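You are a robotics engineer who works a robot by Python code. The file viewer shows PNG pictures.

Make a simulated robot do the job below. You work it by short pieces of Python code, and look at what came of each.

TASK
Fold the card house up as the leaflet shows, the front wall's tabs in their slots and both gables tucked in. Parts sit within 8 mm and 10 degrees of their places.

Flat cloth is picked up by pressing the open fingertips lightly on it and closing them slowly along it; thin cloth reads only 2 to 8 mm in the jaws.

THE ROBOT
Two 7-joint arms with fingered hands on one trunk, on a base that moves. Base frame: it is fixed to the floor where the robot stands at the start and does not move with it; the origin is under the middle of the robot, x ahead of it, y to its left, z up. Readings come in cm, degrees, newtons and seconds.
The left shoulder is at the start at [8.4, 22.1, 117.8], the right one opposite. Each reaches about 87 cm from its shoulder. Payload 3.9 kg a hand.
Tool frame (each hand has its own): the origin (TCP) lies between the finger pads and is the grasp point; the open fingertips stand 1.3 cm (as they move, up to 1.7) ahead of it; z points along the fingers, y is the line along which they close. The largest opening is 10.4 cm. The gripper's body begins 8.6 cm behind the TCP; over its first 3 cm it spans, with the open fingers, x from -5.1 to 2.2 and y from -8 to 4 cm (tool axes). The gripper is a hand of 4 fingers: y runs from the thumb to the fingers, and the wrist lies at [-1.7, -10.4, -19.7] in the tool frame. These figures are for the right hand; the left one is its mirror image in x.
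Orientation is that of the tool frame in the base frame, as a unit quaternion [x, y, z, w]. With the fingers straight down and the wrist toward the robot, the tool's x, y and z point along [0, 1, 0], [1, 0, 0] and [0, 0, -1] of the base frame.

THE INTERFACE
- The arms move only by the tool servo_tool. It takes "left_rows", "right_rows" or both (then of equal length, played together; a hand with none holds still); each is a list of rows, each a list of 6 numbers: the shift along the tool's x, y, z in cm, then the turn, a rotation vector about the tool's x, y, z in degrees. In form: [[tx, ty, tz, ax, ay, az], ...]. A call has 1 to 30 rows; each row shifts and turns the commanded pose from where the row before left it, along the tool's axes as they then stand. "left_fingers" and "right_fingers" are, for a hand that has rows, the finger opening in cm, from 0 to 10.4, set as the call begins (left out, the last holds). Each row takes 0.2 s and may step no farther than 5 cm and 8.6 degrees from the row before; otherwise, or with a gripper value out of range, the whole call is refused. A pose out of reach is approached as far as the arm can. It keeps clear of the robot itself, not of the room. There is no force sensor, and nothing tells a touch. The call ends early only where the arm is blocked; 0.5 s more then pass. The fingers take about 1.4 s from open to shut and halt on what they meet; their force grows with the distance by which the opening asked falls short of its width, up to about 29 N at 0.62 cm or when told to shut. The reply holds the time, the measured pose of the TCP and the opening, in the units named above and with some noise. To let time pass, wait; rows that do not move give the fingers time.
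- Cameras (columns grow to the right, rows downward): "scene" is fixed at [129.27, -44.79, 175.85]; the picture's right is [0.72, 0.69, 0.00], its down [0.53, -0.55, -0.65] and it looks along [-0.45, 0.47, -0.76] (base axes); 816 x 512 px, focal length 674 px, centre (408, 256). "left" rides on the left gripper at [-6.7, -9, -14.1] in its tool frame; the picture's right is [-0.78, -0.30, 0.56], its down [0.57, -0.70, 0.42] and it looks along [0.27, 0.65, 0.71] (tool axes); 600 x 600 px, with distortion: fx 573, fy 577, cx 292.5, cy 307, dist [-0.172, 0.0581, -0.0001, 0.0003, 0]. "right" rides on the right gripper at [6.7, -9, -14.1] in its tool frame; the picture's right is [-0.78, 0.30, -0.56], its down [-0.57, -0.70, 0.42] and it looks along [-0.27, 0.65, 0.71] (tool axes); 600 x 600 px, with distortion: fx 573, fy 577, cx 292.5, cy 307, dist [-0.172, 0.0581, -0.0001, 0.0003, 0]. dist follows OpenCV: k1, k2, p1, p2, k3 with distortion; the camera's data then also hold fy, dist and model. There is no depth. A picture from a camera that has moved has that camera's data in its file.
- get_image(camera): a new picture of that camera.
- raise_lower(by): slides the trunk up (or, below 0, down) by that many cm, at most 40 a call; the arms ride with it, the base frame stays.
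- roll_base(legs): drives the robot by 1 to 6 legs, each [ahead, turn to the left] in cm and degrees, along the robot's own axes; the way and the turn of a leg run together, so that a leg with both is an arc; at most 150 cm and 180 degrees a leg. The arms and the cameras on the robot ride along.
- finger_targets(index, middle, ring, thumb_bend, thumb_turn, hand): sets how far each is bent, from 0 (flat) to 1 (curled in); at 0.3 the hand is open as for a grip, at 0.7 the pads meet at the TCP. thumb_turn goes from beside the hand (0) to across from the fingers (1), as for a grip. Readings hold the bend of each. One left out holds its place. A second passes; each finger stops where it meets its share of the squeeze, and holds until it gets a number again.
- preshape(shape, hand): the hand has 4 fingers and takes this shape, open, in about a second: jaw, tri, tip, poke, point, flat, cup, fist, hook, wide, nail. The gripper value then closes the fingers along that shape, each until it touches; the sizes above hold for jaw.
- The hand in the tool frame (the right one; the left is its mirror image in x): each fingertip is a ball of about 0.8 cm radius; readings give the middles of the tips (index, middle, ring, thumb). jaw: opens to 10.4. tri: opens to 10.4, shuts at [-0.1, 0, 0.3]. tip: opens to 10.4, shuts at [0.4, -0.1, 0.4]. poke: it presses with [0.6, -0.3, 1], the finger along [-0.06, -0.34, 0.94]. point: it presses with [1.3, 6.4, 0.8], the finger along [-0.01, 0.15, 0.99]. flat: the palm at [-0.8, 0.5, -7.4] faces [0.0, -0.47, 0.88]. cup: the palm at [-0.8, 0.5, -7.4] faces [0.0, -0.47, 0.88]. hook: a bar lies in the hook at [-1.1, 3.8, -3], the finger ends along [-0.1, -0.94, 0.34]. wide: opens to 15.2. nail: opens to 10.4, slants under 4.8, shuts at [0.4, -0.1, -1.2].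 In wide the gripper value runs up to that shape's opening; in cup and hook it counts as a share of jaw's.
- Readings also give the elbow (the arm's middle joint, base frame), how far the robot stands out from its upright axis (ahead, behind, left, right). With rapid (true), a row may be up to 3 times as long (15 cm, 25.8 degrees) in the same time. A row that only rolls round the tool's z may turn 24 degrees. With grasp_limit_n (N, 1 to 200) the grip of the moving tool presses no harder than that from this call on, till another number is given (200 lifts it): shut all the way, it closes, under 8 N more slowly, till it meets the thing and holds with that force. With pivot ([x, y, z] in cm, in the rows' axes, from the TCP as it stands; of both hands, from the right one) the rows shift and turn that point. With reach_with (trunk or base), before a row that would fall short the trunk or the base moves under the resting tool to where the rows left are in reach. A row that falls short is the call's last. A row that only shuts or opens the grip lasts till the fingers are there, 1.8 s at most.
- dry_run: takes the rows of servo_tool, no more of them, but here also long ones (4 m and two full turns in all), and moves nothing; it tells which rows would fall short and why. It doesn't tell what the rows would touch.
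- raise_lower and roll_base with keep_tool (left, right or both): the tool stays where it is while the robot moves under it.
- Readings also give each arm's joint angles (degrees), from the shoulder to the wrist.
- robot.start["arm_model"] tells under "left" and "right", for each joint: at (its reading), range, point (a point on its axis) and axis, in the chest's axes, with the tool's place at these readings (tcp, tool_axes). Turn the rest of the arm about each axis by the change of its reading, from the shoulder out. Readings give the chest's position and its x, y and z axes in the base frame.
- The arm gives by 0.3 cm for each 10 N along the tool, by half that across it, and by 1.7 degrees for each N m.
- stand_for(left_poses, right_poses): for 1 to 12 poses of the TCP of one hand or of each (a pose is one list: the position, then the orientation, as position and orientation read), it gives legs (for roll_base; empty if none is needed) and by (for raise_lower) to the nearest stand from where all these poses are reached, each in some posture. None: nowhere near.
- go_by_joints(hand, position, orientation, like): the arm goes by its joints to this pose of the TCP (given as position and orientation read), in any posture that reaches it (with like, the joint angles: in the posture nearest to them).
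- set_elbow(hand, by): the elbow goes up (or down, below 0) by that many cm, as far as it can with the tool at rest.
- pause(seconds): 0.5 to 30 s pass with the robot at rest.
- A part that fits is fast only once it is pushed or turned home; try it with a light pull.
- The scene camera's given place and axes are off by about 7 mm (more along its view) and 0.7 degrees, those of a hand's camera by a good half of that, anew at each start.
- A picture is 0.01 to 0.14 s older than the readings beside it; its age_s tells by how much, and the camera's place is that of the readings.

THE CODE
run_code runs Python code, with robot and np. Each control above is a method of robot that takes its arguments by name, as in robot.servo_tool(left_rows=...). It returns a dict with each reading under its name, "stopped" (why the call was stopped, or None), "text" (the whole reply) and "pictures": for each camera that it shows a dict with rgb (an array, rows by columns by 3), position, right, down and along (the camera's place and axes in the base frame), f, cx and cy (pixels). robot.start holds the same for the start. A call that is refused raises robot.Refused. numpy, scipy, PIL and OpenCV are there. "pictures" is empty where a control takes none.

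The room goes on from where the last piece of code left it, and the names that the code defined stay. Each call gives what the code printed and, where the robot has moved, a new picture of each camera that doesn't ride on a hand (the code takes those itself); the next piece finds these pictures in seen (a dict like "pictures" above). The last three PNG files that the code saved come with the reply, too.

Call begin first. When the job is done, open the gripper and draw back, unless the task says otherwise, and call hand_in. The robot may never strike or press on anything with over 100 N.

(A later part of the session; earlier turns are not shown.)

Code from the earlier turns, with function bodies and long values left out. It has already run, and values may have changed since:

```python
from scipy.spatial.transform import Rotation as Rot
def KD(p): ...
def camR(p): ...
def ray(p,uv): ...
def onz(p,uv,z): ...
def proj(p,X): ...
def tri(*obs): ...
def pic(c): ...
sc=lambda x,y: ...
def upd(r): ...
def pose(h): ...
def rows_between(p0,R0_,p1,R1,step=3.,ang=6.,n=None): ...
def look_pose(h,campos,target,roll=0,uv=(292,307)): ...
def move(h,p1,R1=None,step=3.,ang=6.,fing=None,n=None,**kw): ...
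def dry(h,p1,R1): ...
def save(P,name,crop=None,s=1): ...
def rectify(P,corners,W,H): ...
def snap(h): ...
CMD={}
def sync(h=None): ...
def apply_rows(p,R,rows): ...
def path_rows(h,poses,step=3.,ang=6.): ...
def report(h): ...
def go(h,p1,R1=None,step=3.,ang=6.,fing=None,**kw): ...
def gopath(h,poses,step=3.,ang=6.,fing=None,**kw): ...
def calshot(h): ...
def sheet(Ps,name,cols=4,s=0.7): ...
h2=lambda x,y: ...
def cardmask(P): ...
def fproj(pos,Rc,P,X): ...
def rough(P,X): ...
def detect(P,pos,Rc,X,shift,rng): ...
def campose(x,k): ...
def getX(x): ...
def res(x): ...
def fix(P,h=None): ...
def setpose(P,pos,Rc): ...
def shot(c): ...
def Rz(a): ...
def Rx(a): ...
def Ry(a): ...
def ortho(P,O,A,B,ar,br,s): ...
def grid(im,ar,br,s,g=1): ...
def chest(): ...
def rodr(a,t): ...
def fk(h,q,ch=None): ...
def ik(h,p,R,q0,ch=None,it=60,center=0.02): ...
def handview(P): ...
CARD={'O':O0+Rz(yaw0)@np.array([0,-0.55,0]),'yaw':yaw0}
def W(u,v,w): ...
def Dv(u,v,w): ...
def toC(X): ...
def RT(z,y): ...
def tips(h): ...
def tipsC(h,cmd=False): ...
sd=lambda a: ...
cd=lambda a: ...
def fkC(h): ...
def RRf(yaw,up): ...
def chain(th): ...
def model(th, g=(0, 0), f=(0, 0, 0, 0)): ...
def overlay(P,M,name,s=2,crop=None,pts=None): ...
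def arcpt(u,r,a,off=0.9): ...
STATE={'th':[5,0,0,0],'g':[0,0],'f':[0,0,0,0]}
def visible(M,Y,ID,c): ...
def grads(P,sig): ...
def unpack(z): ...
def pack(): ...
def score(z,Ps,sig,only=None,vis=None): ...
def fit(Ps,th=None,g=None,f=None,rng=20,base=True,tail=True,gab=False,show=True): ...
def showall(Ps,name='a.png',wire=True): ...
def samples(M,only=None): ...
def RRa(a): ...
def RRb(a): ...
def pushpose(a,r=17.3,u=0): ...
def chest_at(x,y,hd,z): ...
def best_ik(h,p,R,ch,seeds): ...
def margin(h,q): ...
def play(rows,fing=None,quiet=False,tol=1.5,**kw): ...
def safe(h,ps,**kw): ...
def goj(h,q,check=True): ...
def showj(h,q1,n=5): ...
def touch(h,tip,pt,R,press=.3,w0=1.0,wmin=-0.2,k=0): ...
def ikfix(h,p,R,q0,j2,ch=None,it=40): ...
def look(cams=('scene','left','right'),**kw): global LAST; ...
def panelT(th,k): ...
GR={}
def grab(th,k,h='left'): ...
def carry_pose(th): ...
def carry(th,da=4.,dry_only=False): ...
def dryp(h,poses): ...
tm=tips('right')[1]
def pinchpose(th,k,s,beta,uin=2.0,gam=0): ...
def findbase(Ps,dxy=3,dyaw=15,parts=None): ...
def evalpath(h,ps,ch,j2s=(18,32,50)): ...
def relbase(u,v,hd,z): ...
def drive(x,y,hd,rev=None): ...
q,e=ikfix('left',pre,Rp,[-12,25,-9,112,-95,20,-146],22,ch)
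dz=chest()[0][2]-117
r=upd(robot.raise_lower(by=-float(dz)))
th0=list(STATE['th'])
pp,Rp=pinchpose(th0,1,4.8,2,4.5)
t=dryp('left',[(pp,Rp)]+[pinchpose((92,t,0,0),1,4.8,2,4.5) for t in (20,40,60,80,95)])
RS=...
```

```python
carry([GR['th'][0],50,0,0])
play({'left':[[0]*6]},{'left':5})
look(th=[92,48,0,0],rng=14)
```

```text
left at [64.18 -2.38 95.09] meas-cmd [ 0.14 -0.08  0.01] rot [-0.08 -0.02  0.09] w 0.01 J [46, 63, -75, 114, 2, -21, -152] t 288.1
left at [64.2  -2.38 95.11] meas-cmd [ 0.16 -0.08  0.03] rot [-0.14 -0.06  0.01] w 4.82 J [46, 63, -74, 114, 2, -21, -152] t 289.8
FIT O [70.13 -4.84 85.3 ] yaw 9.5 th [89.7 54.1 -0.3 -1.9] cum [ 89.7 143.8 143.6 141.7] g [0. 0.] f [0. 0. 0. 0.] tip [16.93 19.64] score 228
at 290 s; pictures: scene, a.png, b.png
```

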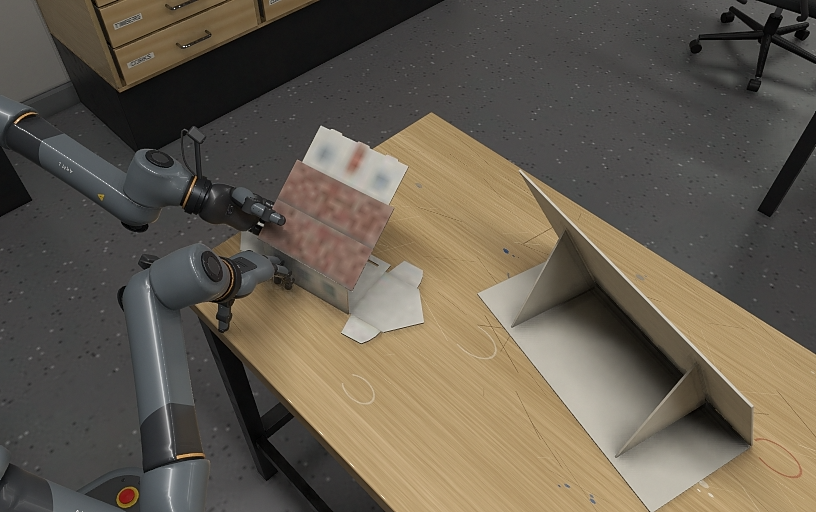

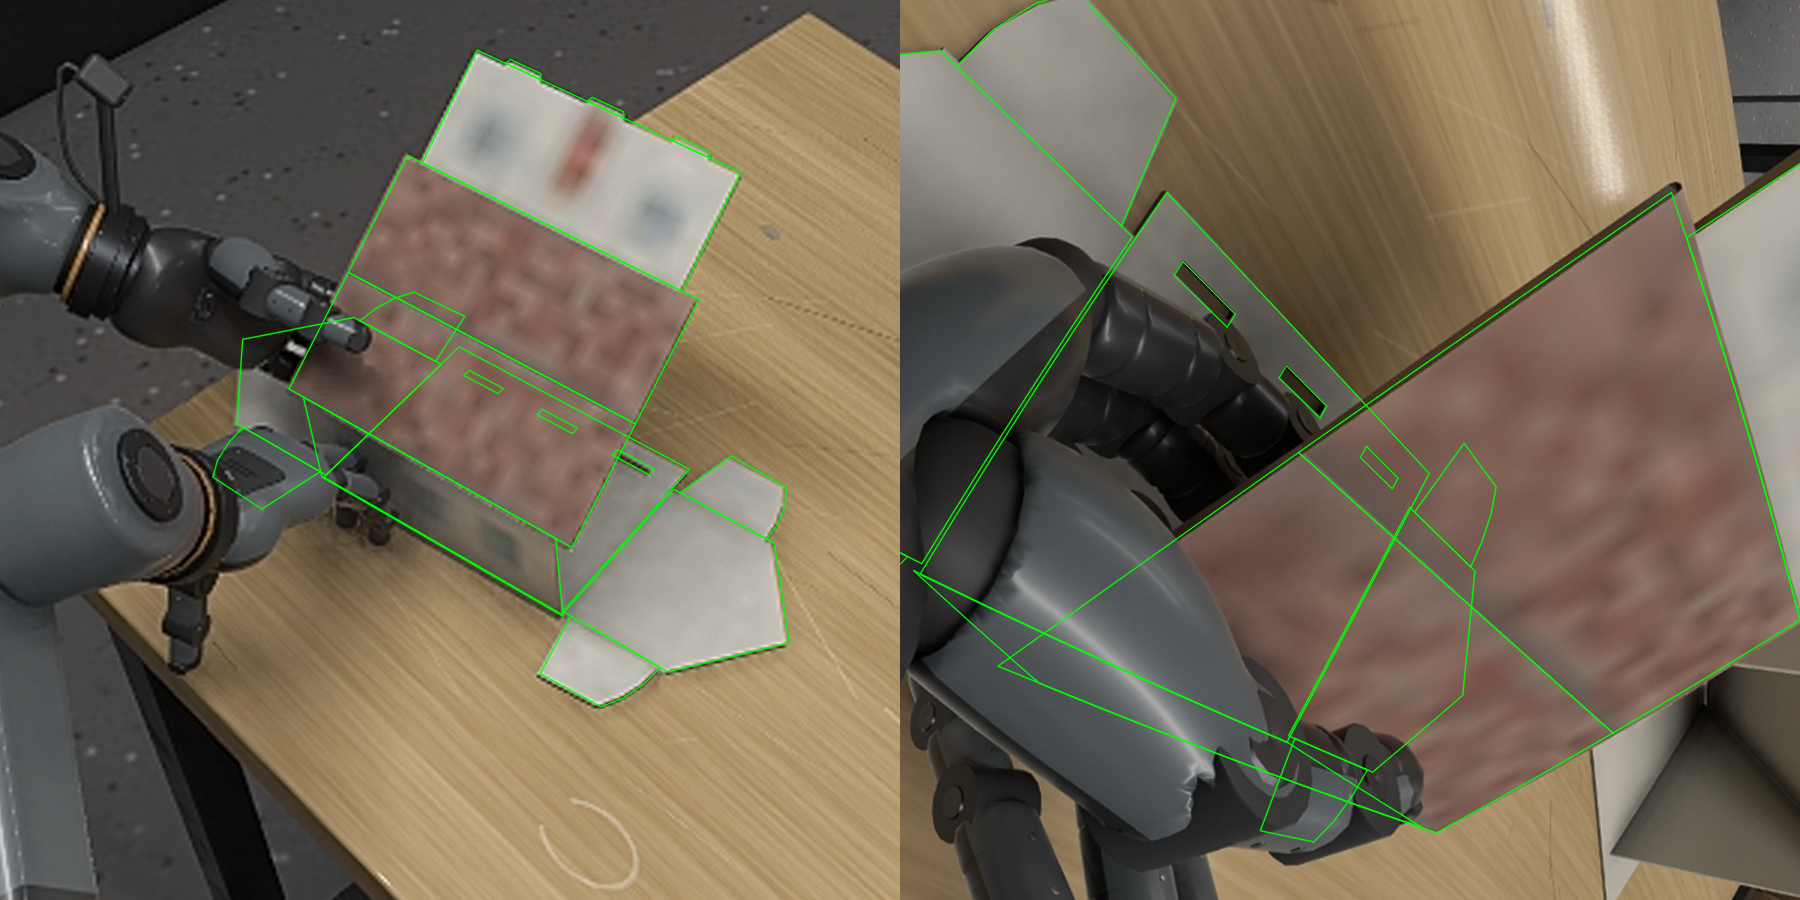

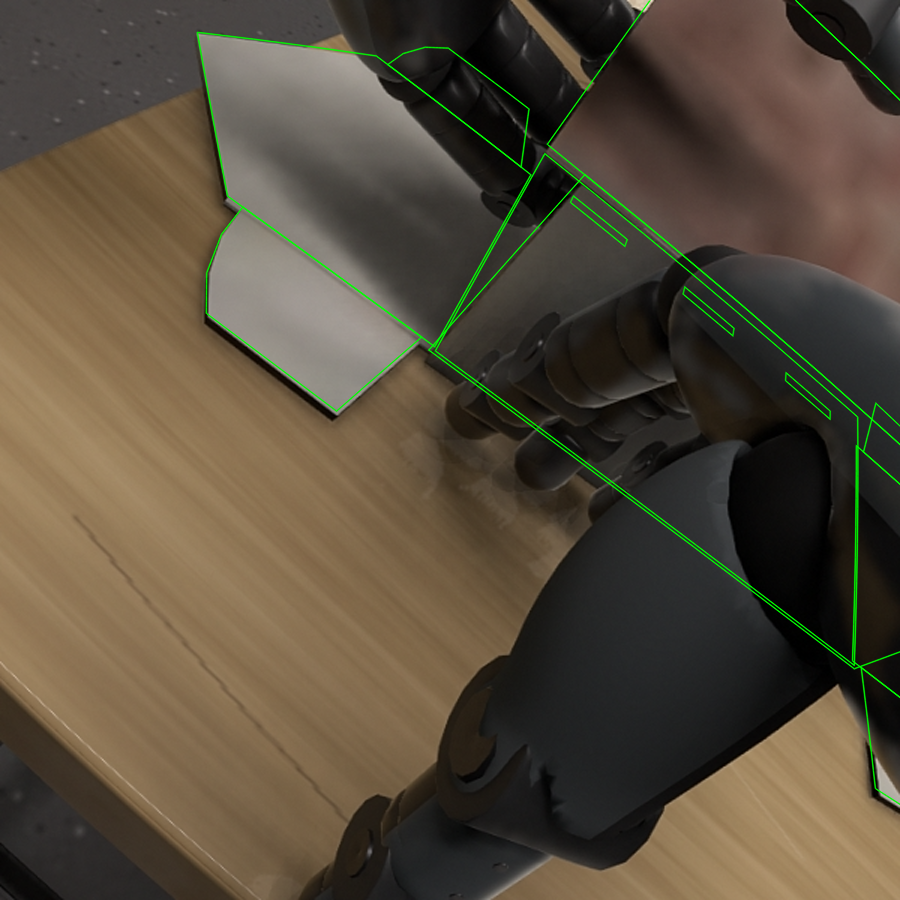

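```python
p,R=CMD['left'];safe('left',[(p-R[:,2]*9,R)],step=1.5)
p,R=CMD['right'];safe('right',[(p+Dv(0,-4,4),R)],step=1.5)
upd(robot.preshape(shape='point',hand='right'));upd(robot.pause(seconds=1));tr=tips('right')[0];print(tips('right'))
look()
RH=RT((0,sd(10),-cd(10)),(0,1,0))
print(dryp('right',[(W(-10.3,1.3,4)-RH@tr,RH),(W(-10.3,1.3,.3)-RH@tr,RH)]))
th0=list(STATE['th']);pp,Rp=pinchpose(th0,2,4.8,0,2.7)
print(dryp('left',[(pp-Rp[:,2]*7,Rp),(pp,Rp)]+[pinchpose((90-8*t/116,52-20*t/116,t,0),2,4.8,0,2.7) for t in (20,40,60,80,100,118)]))
```

```text
left at [55.2  -4.19 95.08] meas-cmd [-0.08  0.14  0.19] rot [-0.14 -0.06  0.01] w 4.84 J [33, 78, -66, 120, -6, -10, -148] t 291.6
right at [ 66.42 -17.53  90.78] meas-cmd [ 0.03 -0.09 -0.08] rot [ 0.06 -0.08  0.06] w 10.36 J [23, 39, -47, 136, 22, -86, 50] t 292.8
[[ 1.31  6.28  0.04]
 [-1.08 -0.68 -5.52]
 [-2.94 -1.01 -6.13]
 [ 1.86  2.99 -2.59]]
FIT O [70.1  -4.85 85.3 ] yaw 9.4 th [89.3 54.1 -0.8 -0.9] cum [ 89.3 143.3 142.6 141.7] g [0. 0.] f [0. 0. 0. 0.] tip [16.76 19.79] score 274
every row is in reach
right fingertips at the last pose, as now bent (base frame): [[59.8, -5.3, 85.5], [63.4, -12.6, 89.8], [65.4, -12.7, 90.2], [59.8, -9.0, 87.5]]
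every row is in reach
left fingertips at the last pose, as now bent (base frame): [[62.8, -3.2, 92.2], [63.0, -4.5, 93.8], [62.8, -5.8, 95.4], [61.9, 1.4, 97.1]]
at 295 s; pictures: scene, a.png, b.png
```

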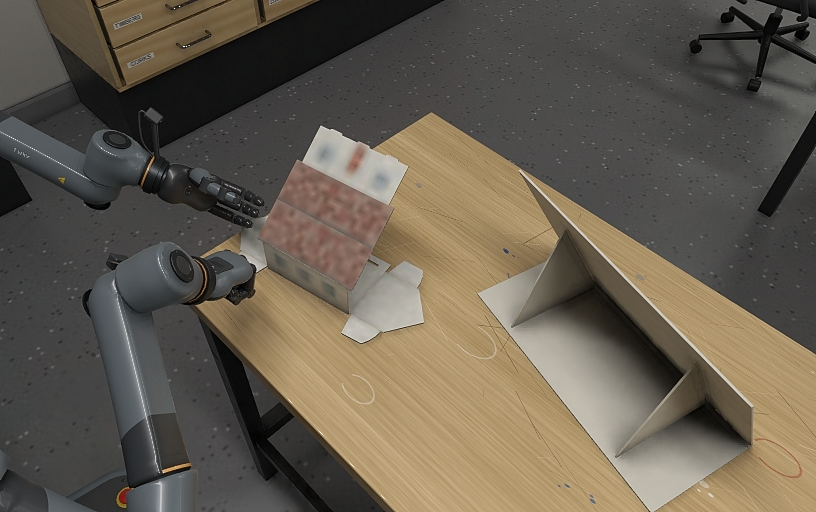

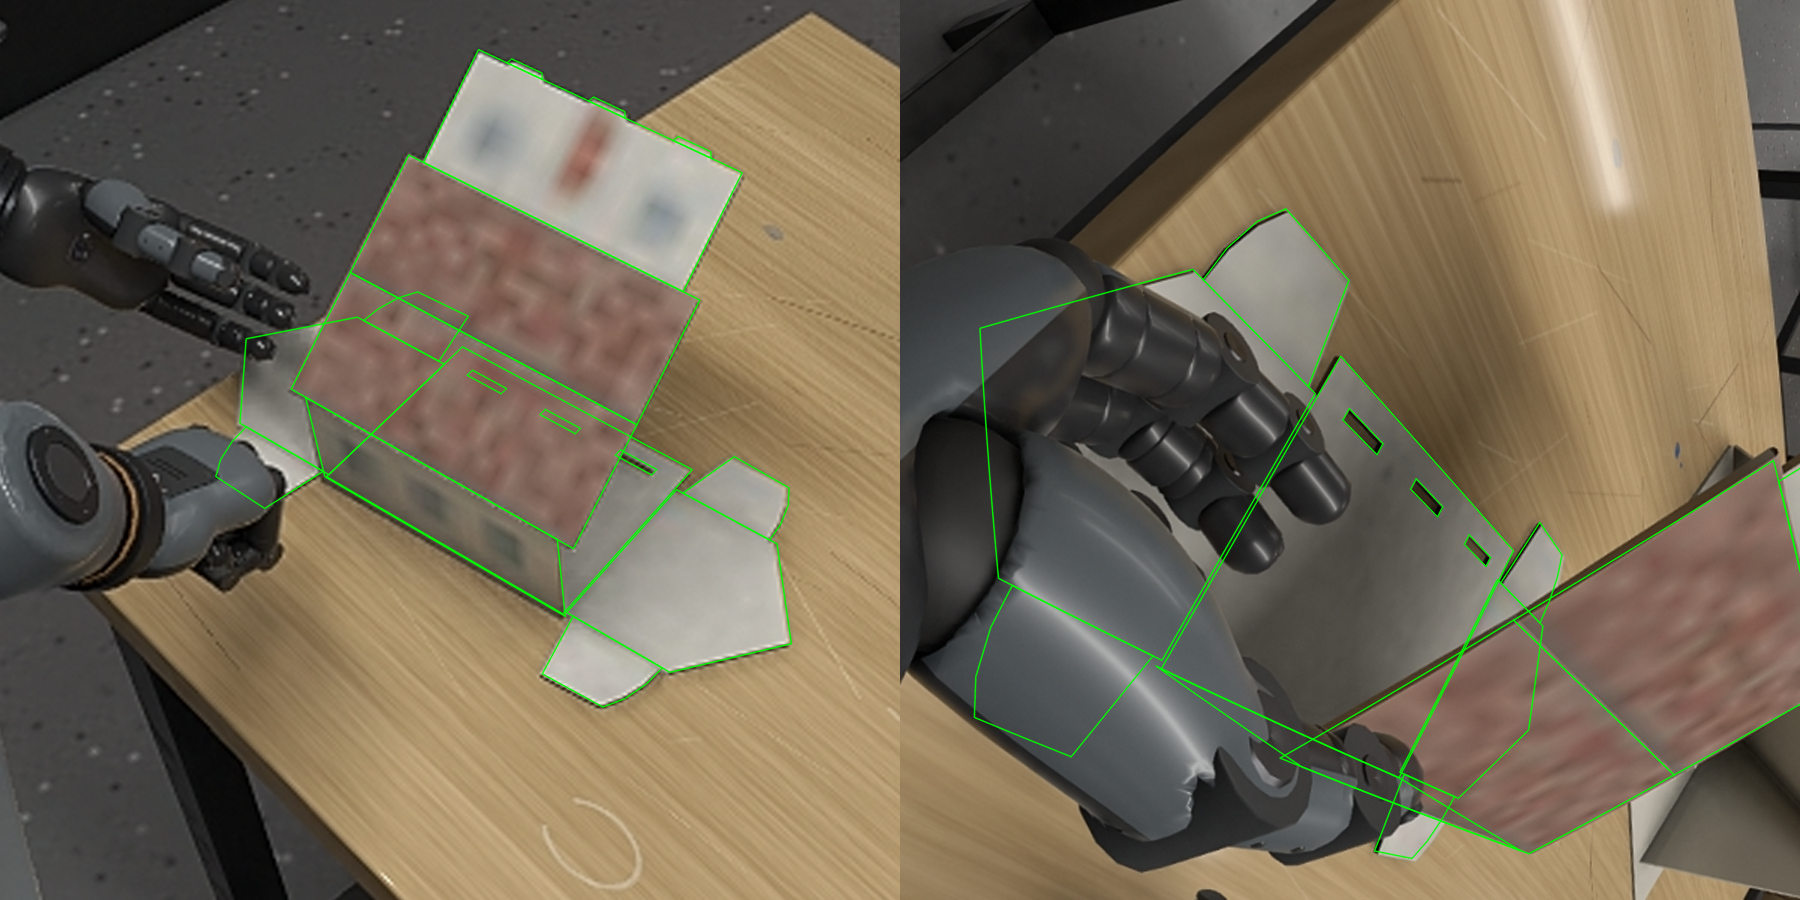

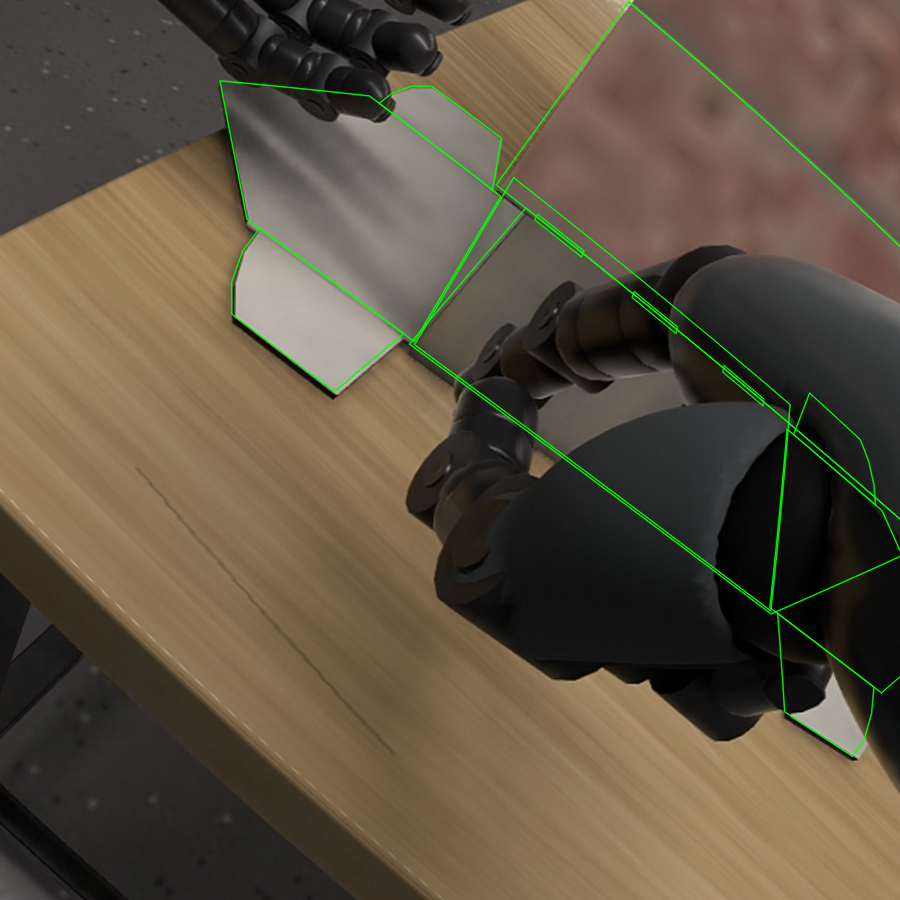

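```python
safe('left',[(pp-Rp[:,2]*7,Rp)])
safe('right',[(W(-10.3,-3,4)-RH@tr,RH),(W(-10.3,1.2,3)-RH@tr,RH),(W(-10.3,1.2,1.2)-RH@tr,RH)],step=1.5)
touch('right',tr,(-10.3,1.2),RH,press=.35,w0=.85)
go('left',pp,Rp,step=1.5)
play({'left':[[0]*6]},{'left':0},grasp_limit_n=18)
upd(robot.pause(seconds=.5));print(tips('left'))
grab(th0,2)
carry([88,46,45,0]);print(tips('left'));report('right')
look(th=[88,46,42,0],rng=14)
```

```text
left at [54.4   2.16 99.31] meas-cmd [-0.04 -0.03 -0.08] rot [-0.09 -0.02  0.31] w 4.84 J [60, 80, -86, 111, 6, 1, -148] t 297.2
right at [ 62.14 -11.24  85.34] meas-cmd [ 0.1   0.   -0.11] rot [-0.1  -0.03  0.06] w 0.0 J [26, 31, -58, 119, 1, -74, 56] t 299.5
['0.85:0.77', '0.70:0.61', '0.55:0.60', '0.40:0.45', '0.25:0.43', '0.10:0.45'] [1.27 6.4  0.05]
left at [61.23  3.21 99.3 ] meas-cmd [-0.12 -0.12 -0.09] rot [-0.17  0.01  0.38] w 4.84 J [68, 70, -90, 106, 6, -6, -145] t 304.2
left at [61.23  3.19 99.31] meas-cmd [-0.12 -0.14 -0.08] rot [-0.09 -0.02  0.31] w 0.0 J [68, 70, -90, 106, 6, -6, -145] t 306.7
[[-0.76  0.66  0.33]
 [ 1.05  0.67  0.39]
 [ 3.02  0.59  0.01]
 [-0.01 -0.75  0.36]]
left at [61.3   3.34 97.4 ] meas-cmd [-0.04 -0.05 -0.04] rot [ 0.37  0.07 -0.43] w 0.0 J [99, 62, -128, 96, 26, 25, -119] t 310.5
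[[-0.69  0.62  0.33]
 [ 1.17  0.79  0.41]
 [ 2.99  0.97  0.15]
 [ 0.14 -0.78  0.38]]
right at [ 62.06 -11.12  84.62] meas-cmd [0.02 0.12 0.27] rot [ 0.81  0.17 -0.04] w 9.61 J [26, 31, -59, 118, -1, -72, 57] t 310.5
FIT O [70.17 -4.9  85.3 ] yaw 9.6 th [84.6 54.8 32.5 -1.5] cum [ 84.6 139.4 171.9 170.3] g [0. 0.] f [0. 0. 0. 0.] tip [18.67 13.7 ] score 261
at 311 s; pictures: scene, a.png, b.png
```

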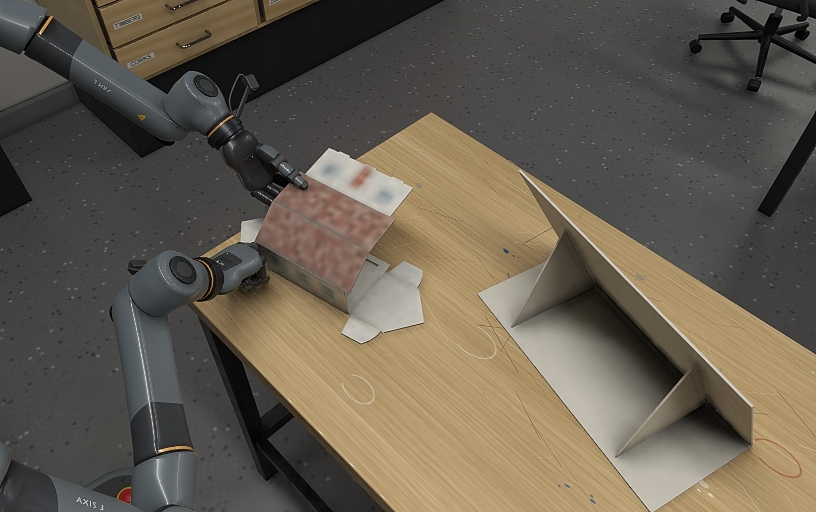

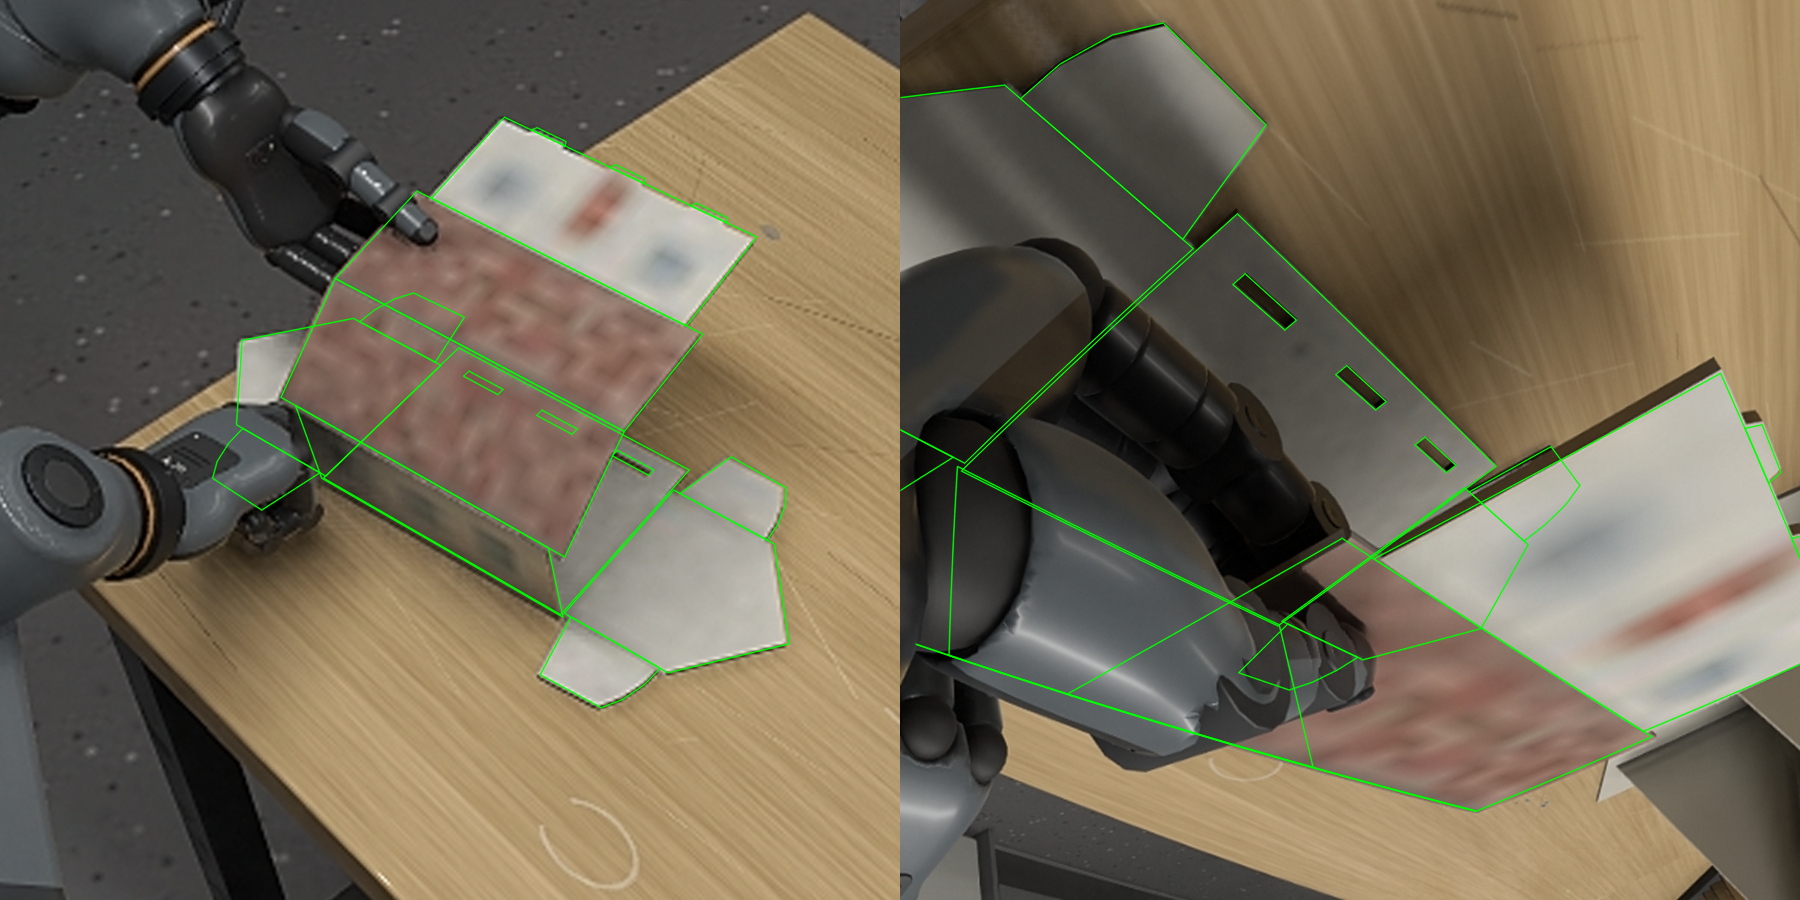

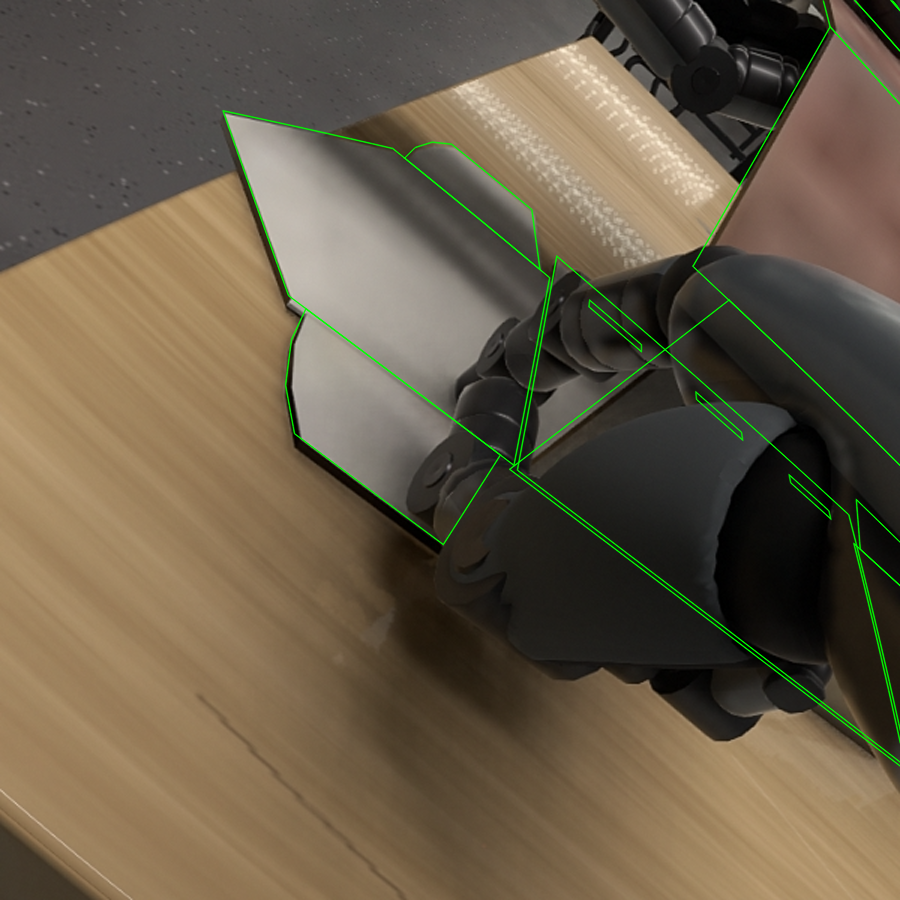

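```python
GR['lead']=0.
def carry_pose(th,lead=0):
    sv=(CARD['O'],CARD['yaw']);CARD['O'],CARD['yaw']=GR['card']
    o,B=panelT(th,GR['k']);CARD['O'],CARD['yaw']=sv
    p,R=o+B@GR['p'],B@GR['R'];c=p+R@np.array([1.0,0,.3]);Q=Rot.from_rotvec(-B[:,0]*lead,degrees=True).as_matrix()
    return c+Q@(p-c),Q@R
def carry(th,lead=0,da=4.,dry_only=False):
    th=np.array(th,float);t0=GR['th'];l0=GR.get('lead',0);n=int(max(1,np.ceil((abs(np.cumsum(th-t0)[:GR['k']+1]).max()+abs(lead-l0))/da)))
    ps=[carry_pose(t0+(th-t0)*(i+1)/n,l0+(lead-l0)*(i+1)/n) for i in range(n)]
    t=dryp(GR['h'],ps[::-1][::max(1,(n+9)//10)][::-1])
    if dry_only: print(t[:300]);return
    if not t.startswith('every'): raise RuntimeError(t[:400])
    gopath(GR['h'],ps,step=2,ang=8);GR['th']=th;GR['lead']=lead
carry([89,40,82,0],8);print(tips('left'));report('right')
look(th=[88,42,80,0],rng=12)
```

```text
left at [61.33  2.35 95.18] meas-cmd [-0.19  0.06 -0.01] rot [0.8  0.24 0.05] w 0.0 J [90, 53, -126, 75, 19, 58, -80] t 313.1
[[-0.69  0.62  0.33]
 [ 1.07  0.69  0.48]
 [ 3.06  0.96 -0.06]
 [ 0.   -0.8   0.32]]
right at [ 62.09 -11.14  84.64] meas-cmd [0.05 0.1  0.29] rot [ 0.8   0.29 -0.03] w 0.01 J [26, 32, -60, 118, -1, -71, 58] t 313.1
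FIT O [70.07 -4.76 85.3 ] yaw 9.4 th [86.5 43.7 81.6 -0.7] cum [ 86.5 130.2 211.8 211.1] g [0. 0.] f [0. 0. 0. 0.] tip [16.19  5.05] score 234
at 313 s; pictures: scene, a.png, b.png
```

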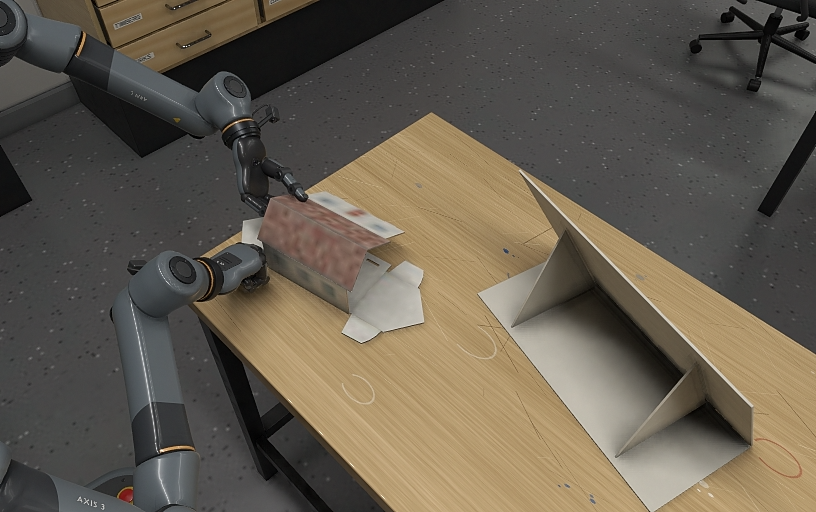

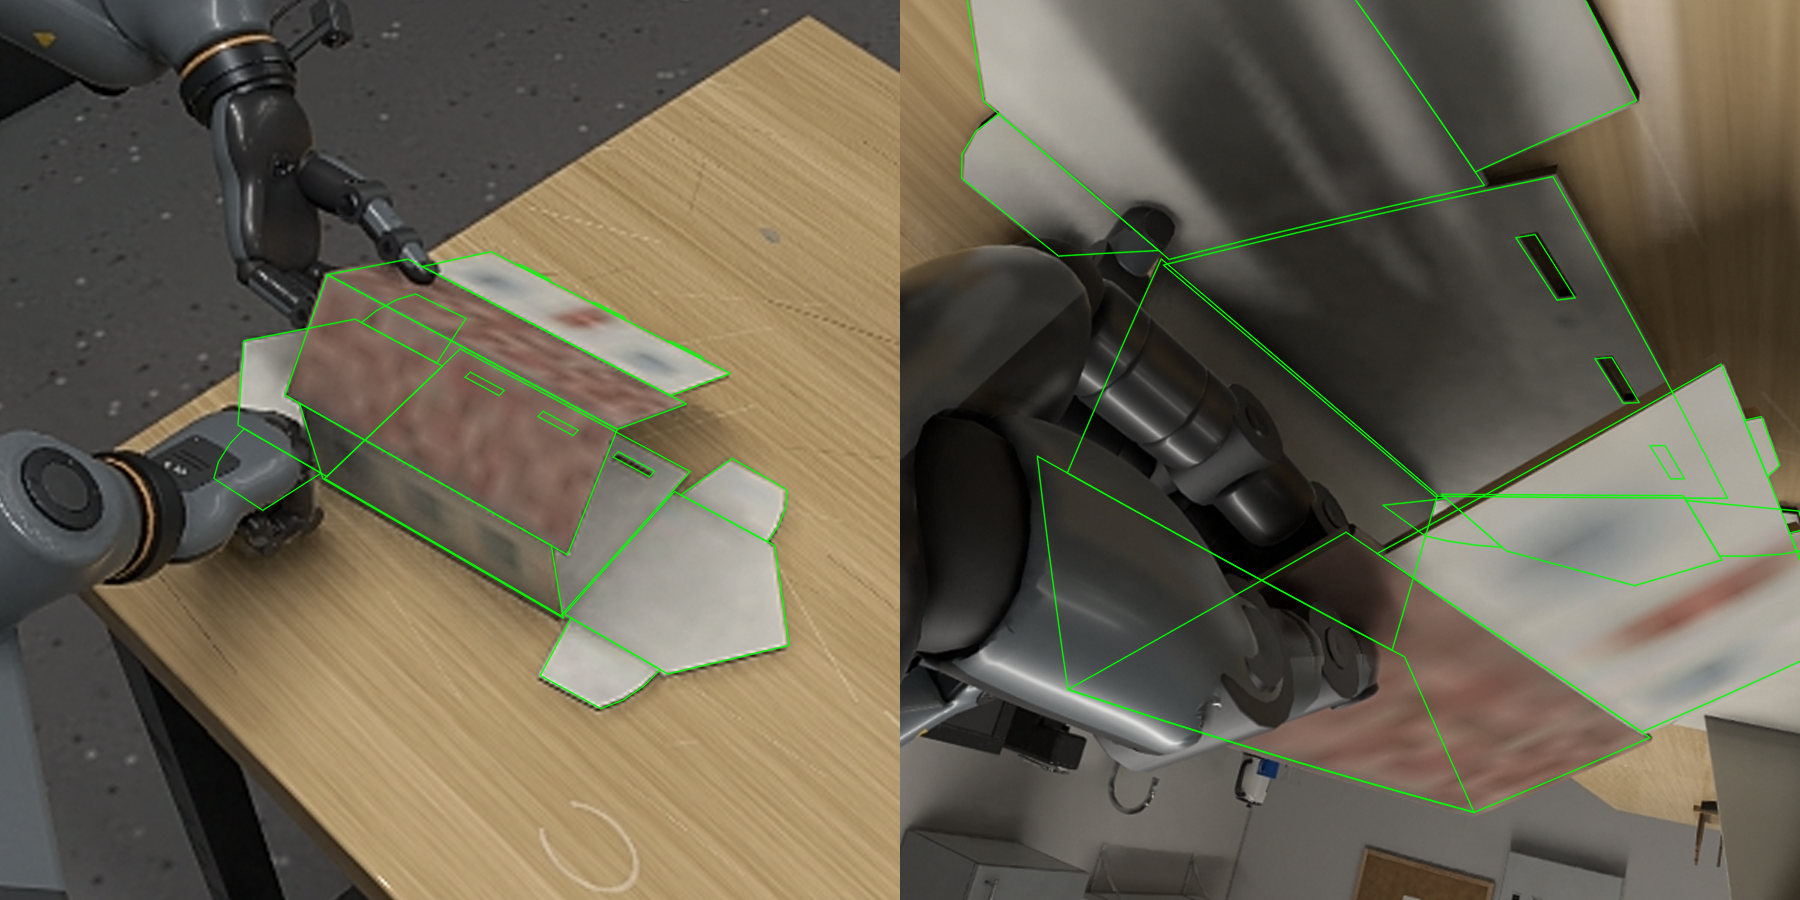

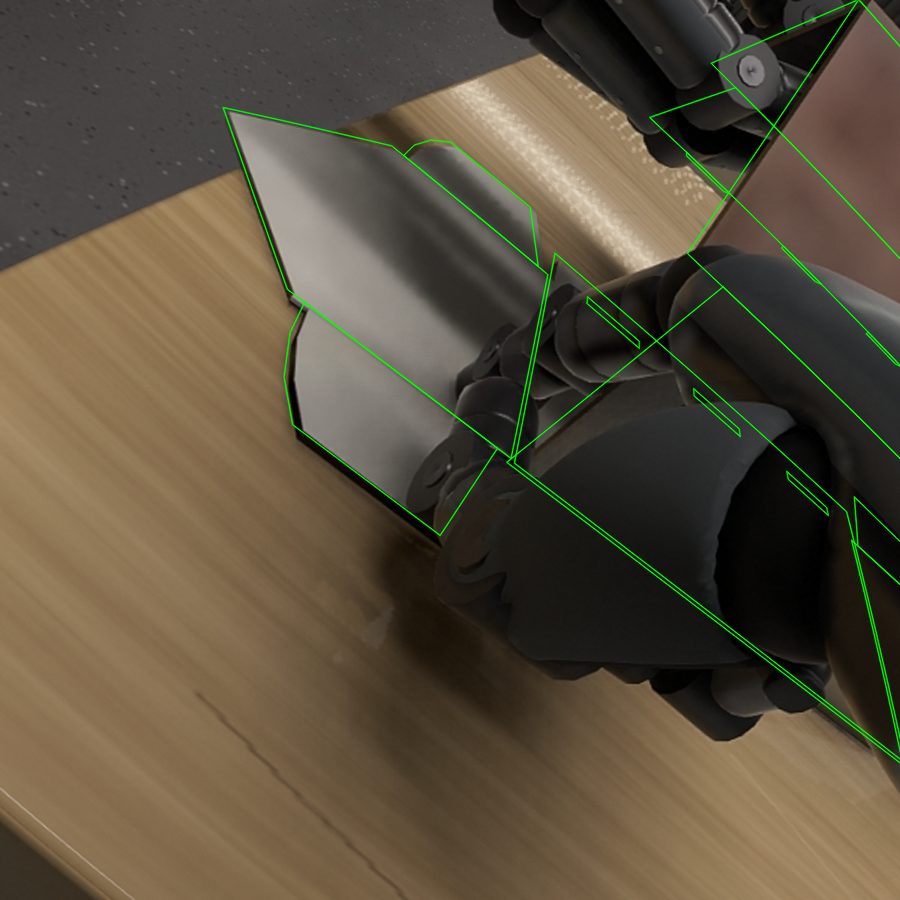

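```python
carry([90,52,46,0],0)
play({'left':[[0]*6]},{'left':4})
look(th=[90,53,46,0],rng=12)
```

```text
left at [61.14  4.1  95.92] meas-cmd [-0.06 -0.14 -0.02] rot [0.34 0.06 0.11] w 0.0 J [90, 60, -119, 86, 9, 34, -99] t 315.8
left at [61.12  4.11 95.92] meas-cmd [-0.08 -0.13 -0.02] rot [0.28 0.11 0.05] w 3.81 J [90, 60, -119, 86, 9, 34, -99] t 317.8
FIT O [70.15 -5.04 85.3 ] yaw 8.6 th [91.8 54.1 50.7 -0.3] cum [ 91.8 146.  196.6 196.3] g [0. 0.] f [0. 0. 0. 0.] tip [19.65  6.94] score 258
at 318 s; pictures: scene, a.png, b.png
```

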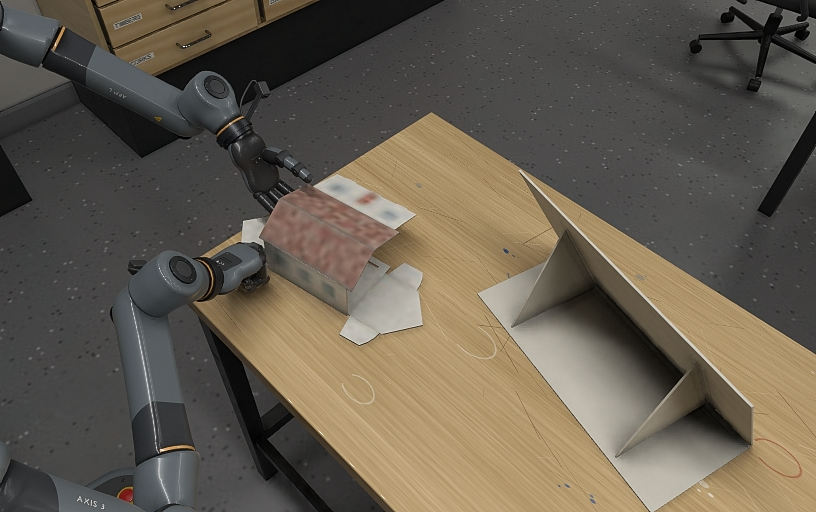

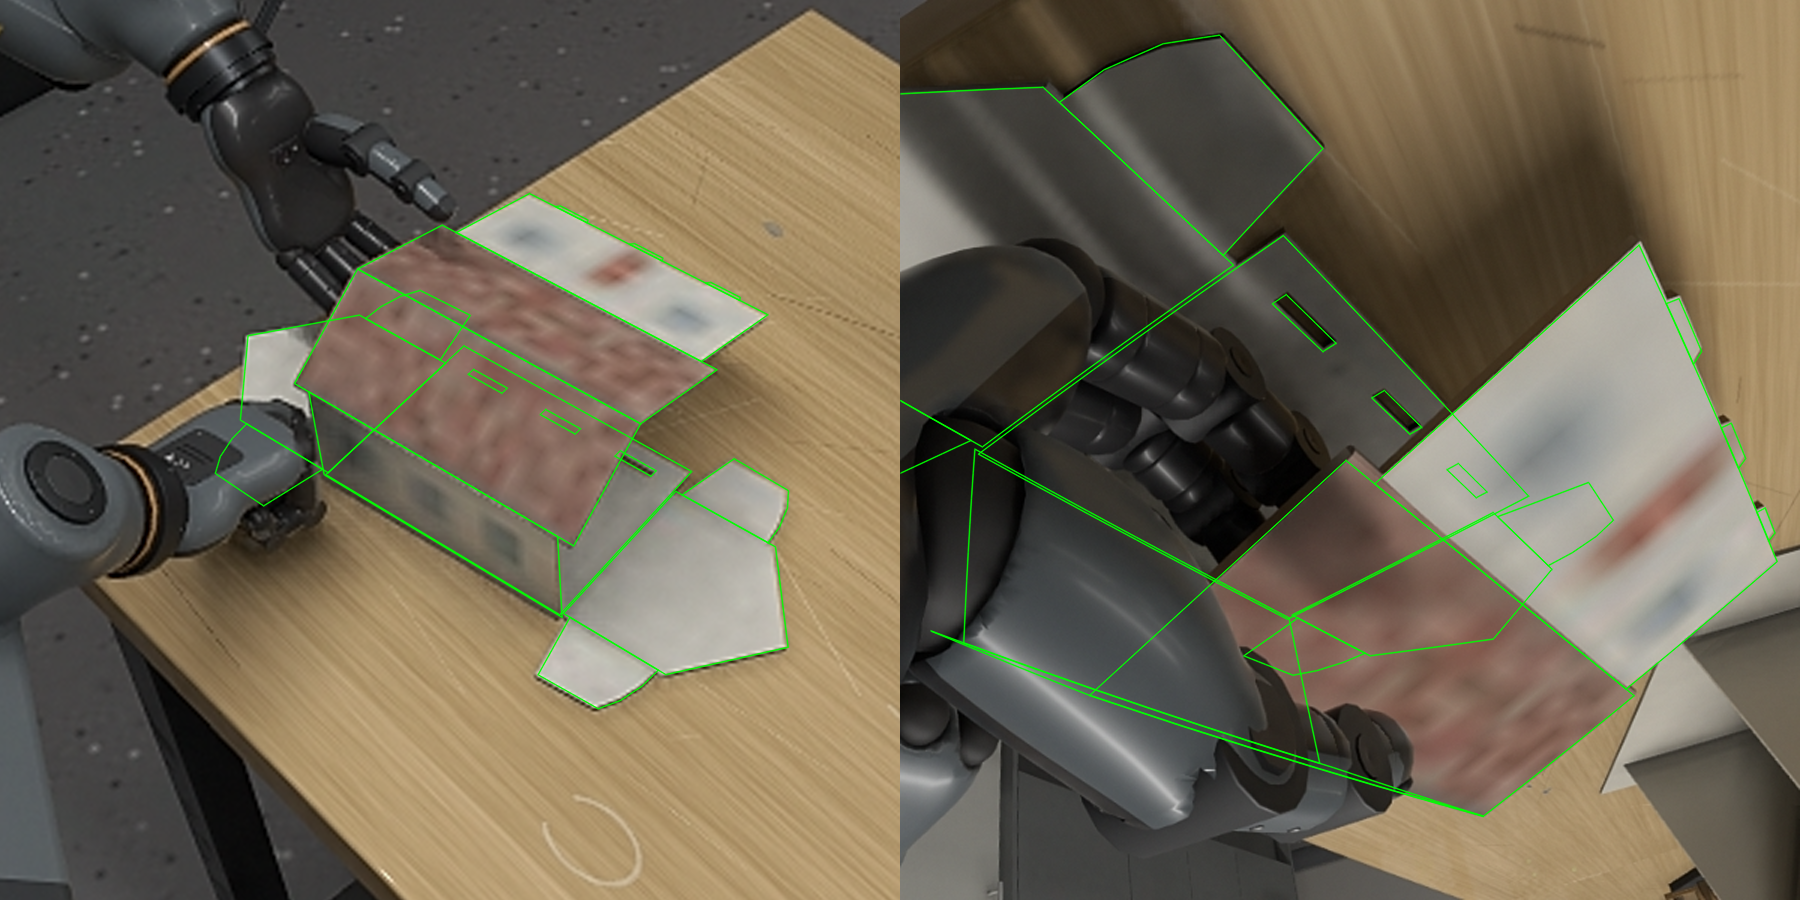

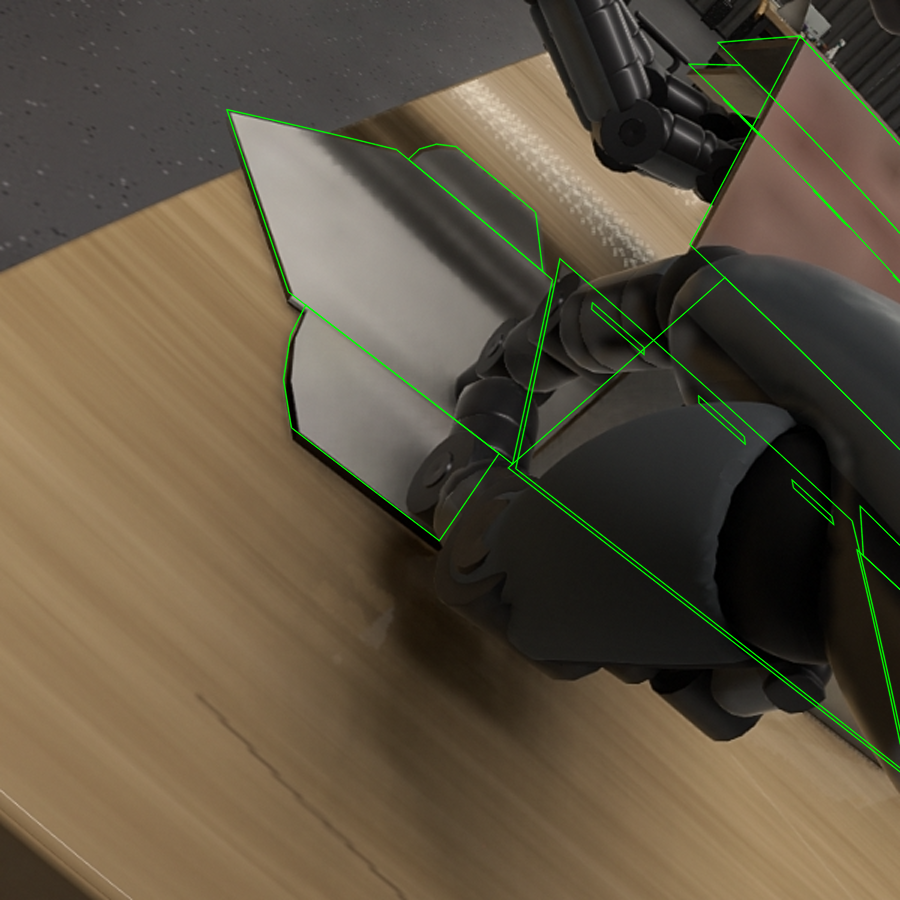

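```python
th0=list(STATE['th']);pp,Rp=pinchpose(th0,2,5.9,0,2.4)
go('left',pp,Rp,step=1)
play({'left':[[0]*6]},{'left':0},grasp_limit_n=18)
upd(robot.pause(seconds=.5));print(tips('left'))
grab(th0,2);GR['lead']=0
print(chain([88,32,113,0])[0])
carry([89,42,85,0],7)
carry([89,34,103,0],8);print(tips('left'));report('right')
look(th=[87,37,102,0],rng=10)
```

```text
left at [60.79  5.44 94.58] meas-cmd [-0.07 -0.09  0.06] rot [-0.24  0.11  0.18] w 3.9 J [89, 54, -122, 75, 14, 46, -94] t 318.7
left at [60.79  5.49 94.53] meas-cmd [-0.07 -0.04  0.01] rot [-0.11  0.12  0.17] w 0.0 J [89, 54, -122, 75, 14, 46, -94] t 320.6
[[-0.7   0.25  0.39]
 [ 1.19  0.5   0.33]
 [ 2.98  0.49  0.15]
 [ 0.02 -1.08  0.3 ]]
[[ 0.   -0.12]
 [-0.24  6.88]
 [ 3.36 13.11]
 [ 7.69  7.36]
 [11.8   1.91]]
left at [61.13  3.01 93.98] meas-cmd [-0.11 -0.   -0.07] rot [ 0.67  0.07 -0.12] w 0.0 J [86, 49, -124, 67, 19, 65, -77] t 323.3
left at [61.48  1.55 93.94] meas-cmd [0.01 0.03 0.06] rot [ 0.73  0.43 -0.06] w 0.0 J [85, 48, -124, 66, 21, 70, -70] t 325.2
[[-0.73  0.02  0.28]
 [ 1.06  0.63  0.46]
 [ 3.    0.96  0.13]
 [ 0.06 -1.18  0.25]]
right at [ 62.03 -11.29  84.6 ] meas-cmd [-0.01 -0.05  0.25] rot [ 0.7   0.16 -0.04] w 0.0 J [26, 32, -60, 118, -1, -71, 58] t 325.2
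FIT O [70.16 -4.92 85.3 ] yaw 9.7 th [84.6 39.4 96.6 -0.4] cum [ 84.6 124.  220.6 220.2] g [0. 0.] f [0. 0. 0. 0.] tip [14.05  3.73] score 244
at 325 s; pictures: scene, a.png, b.png
```

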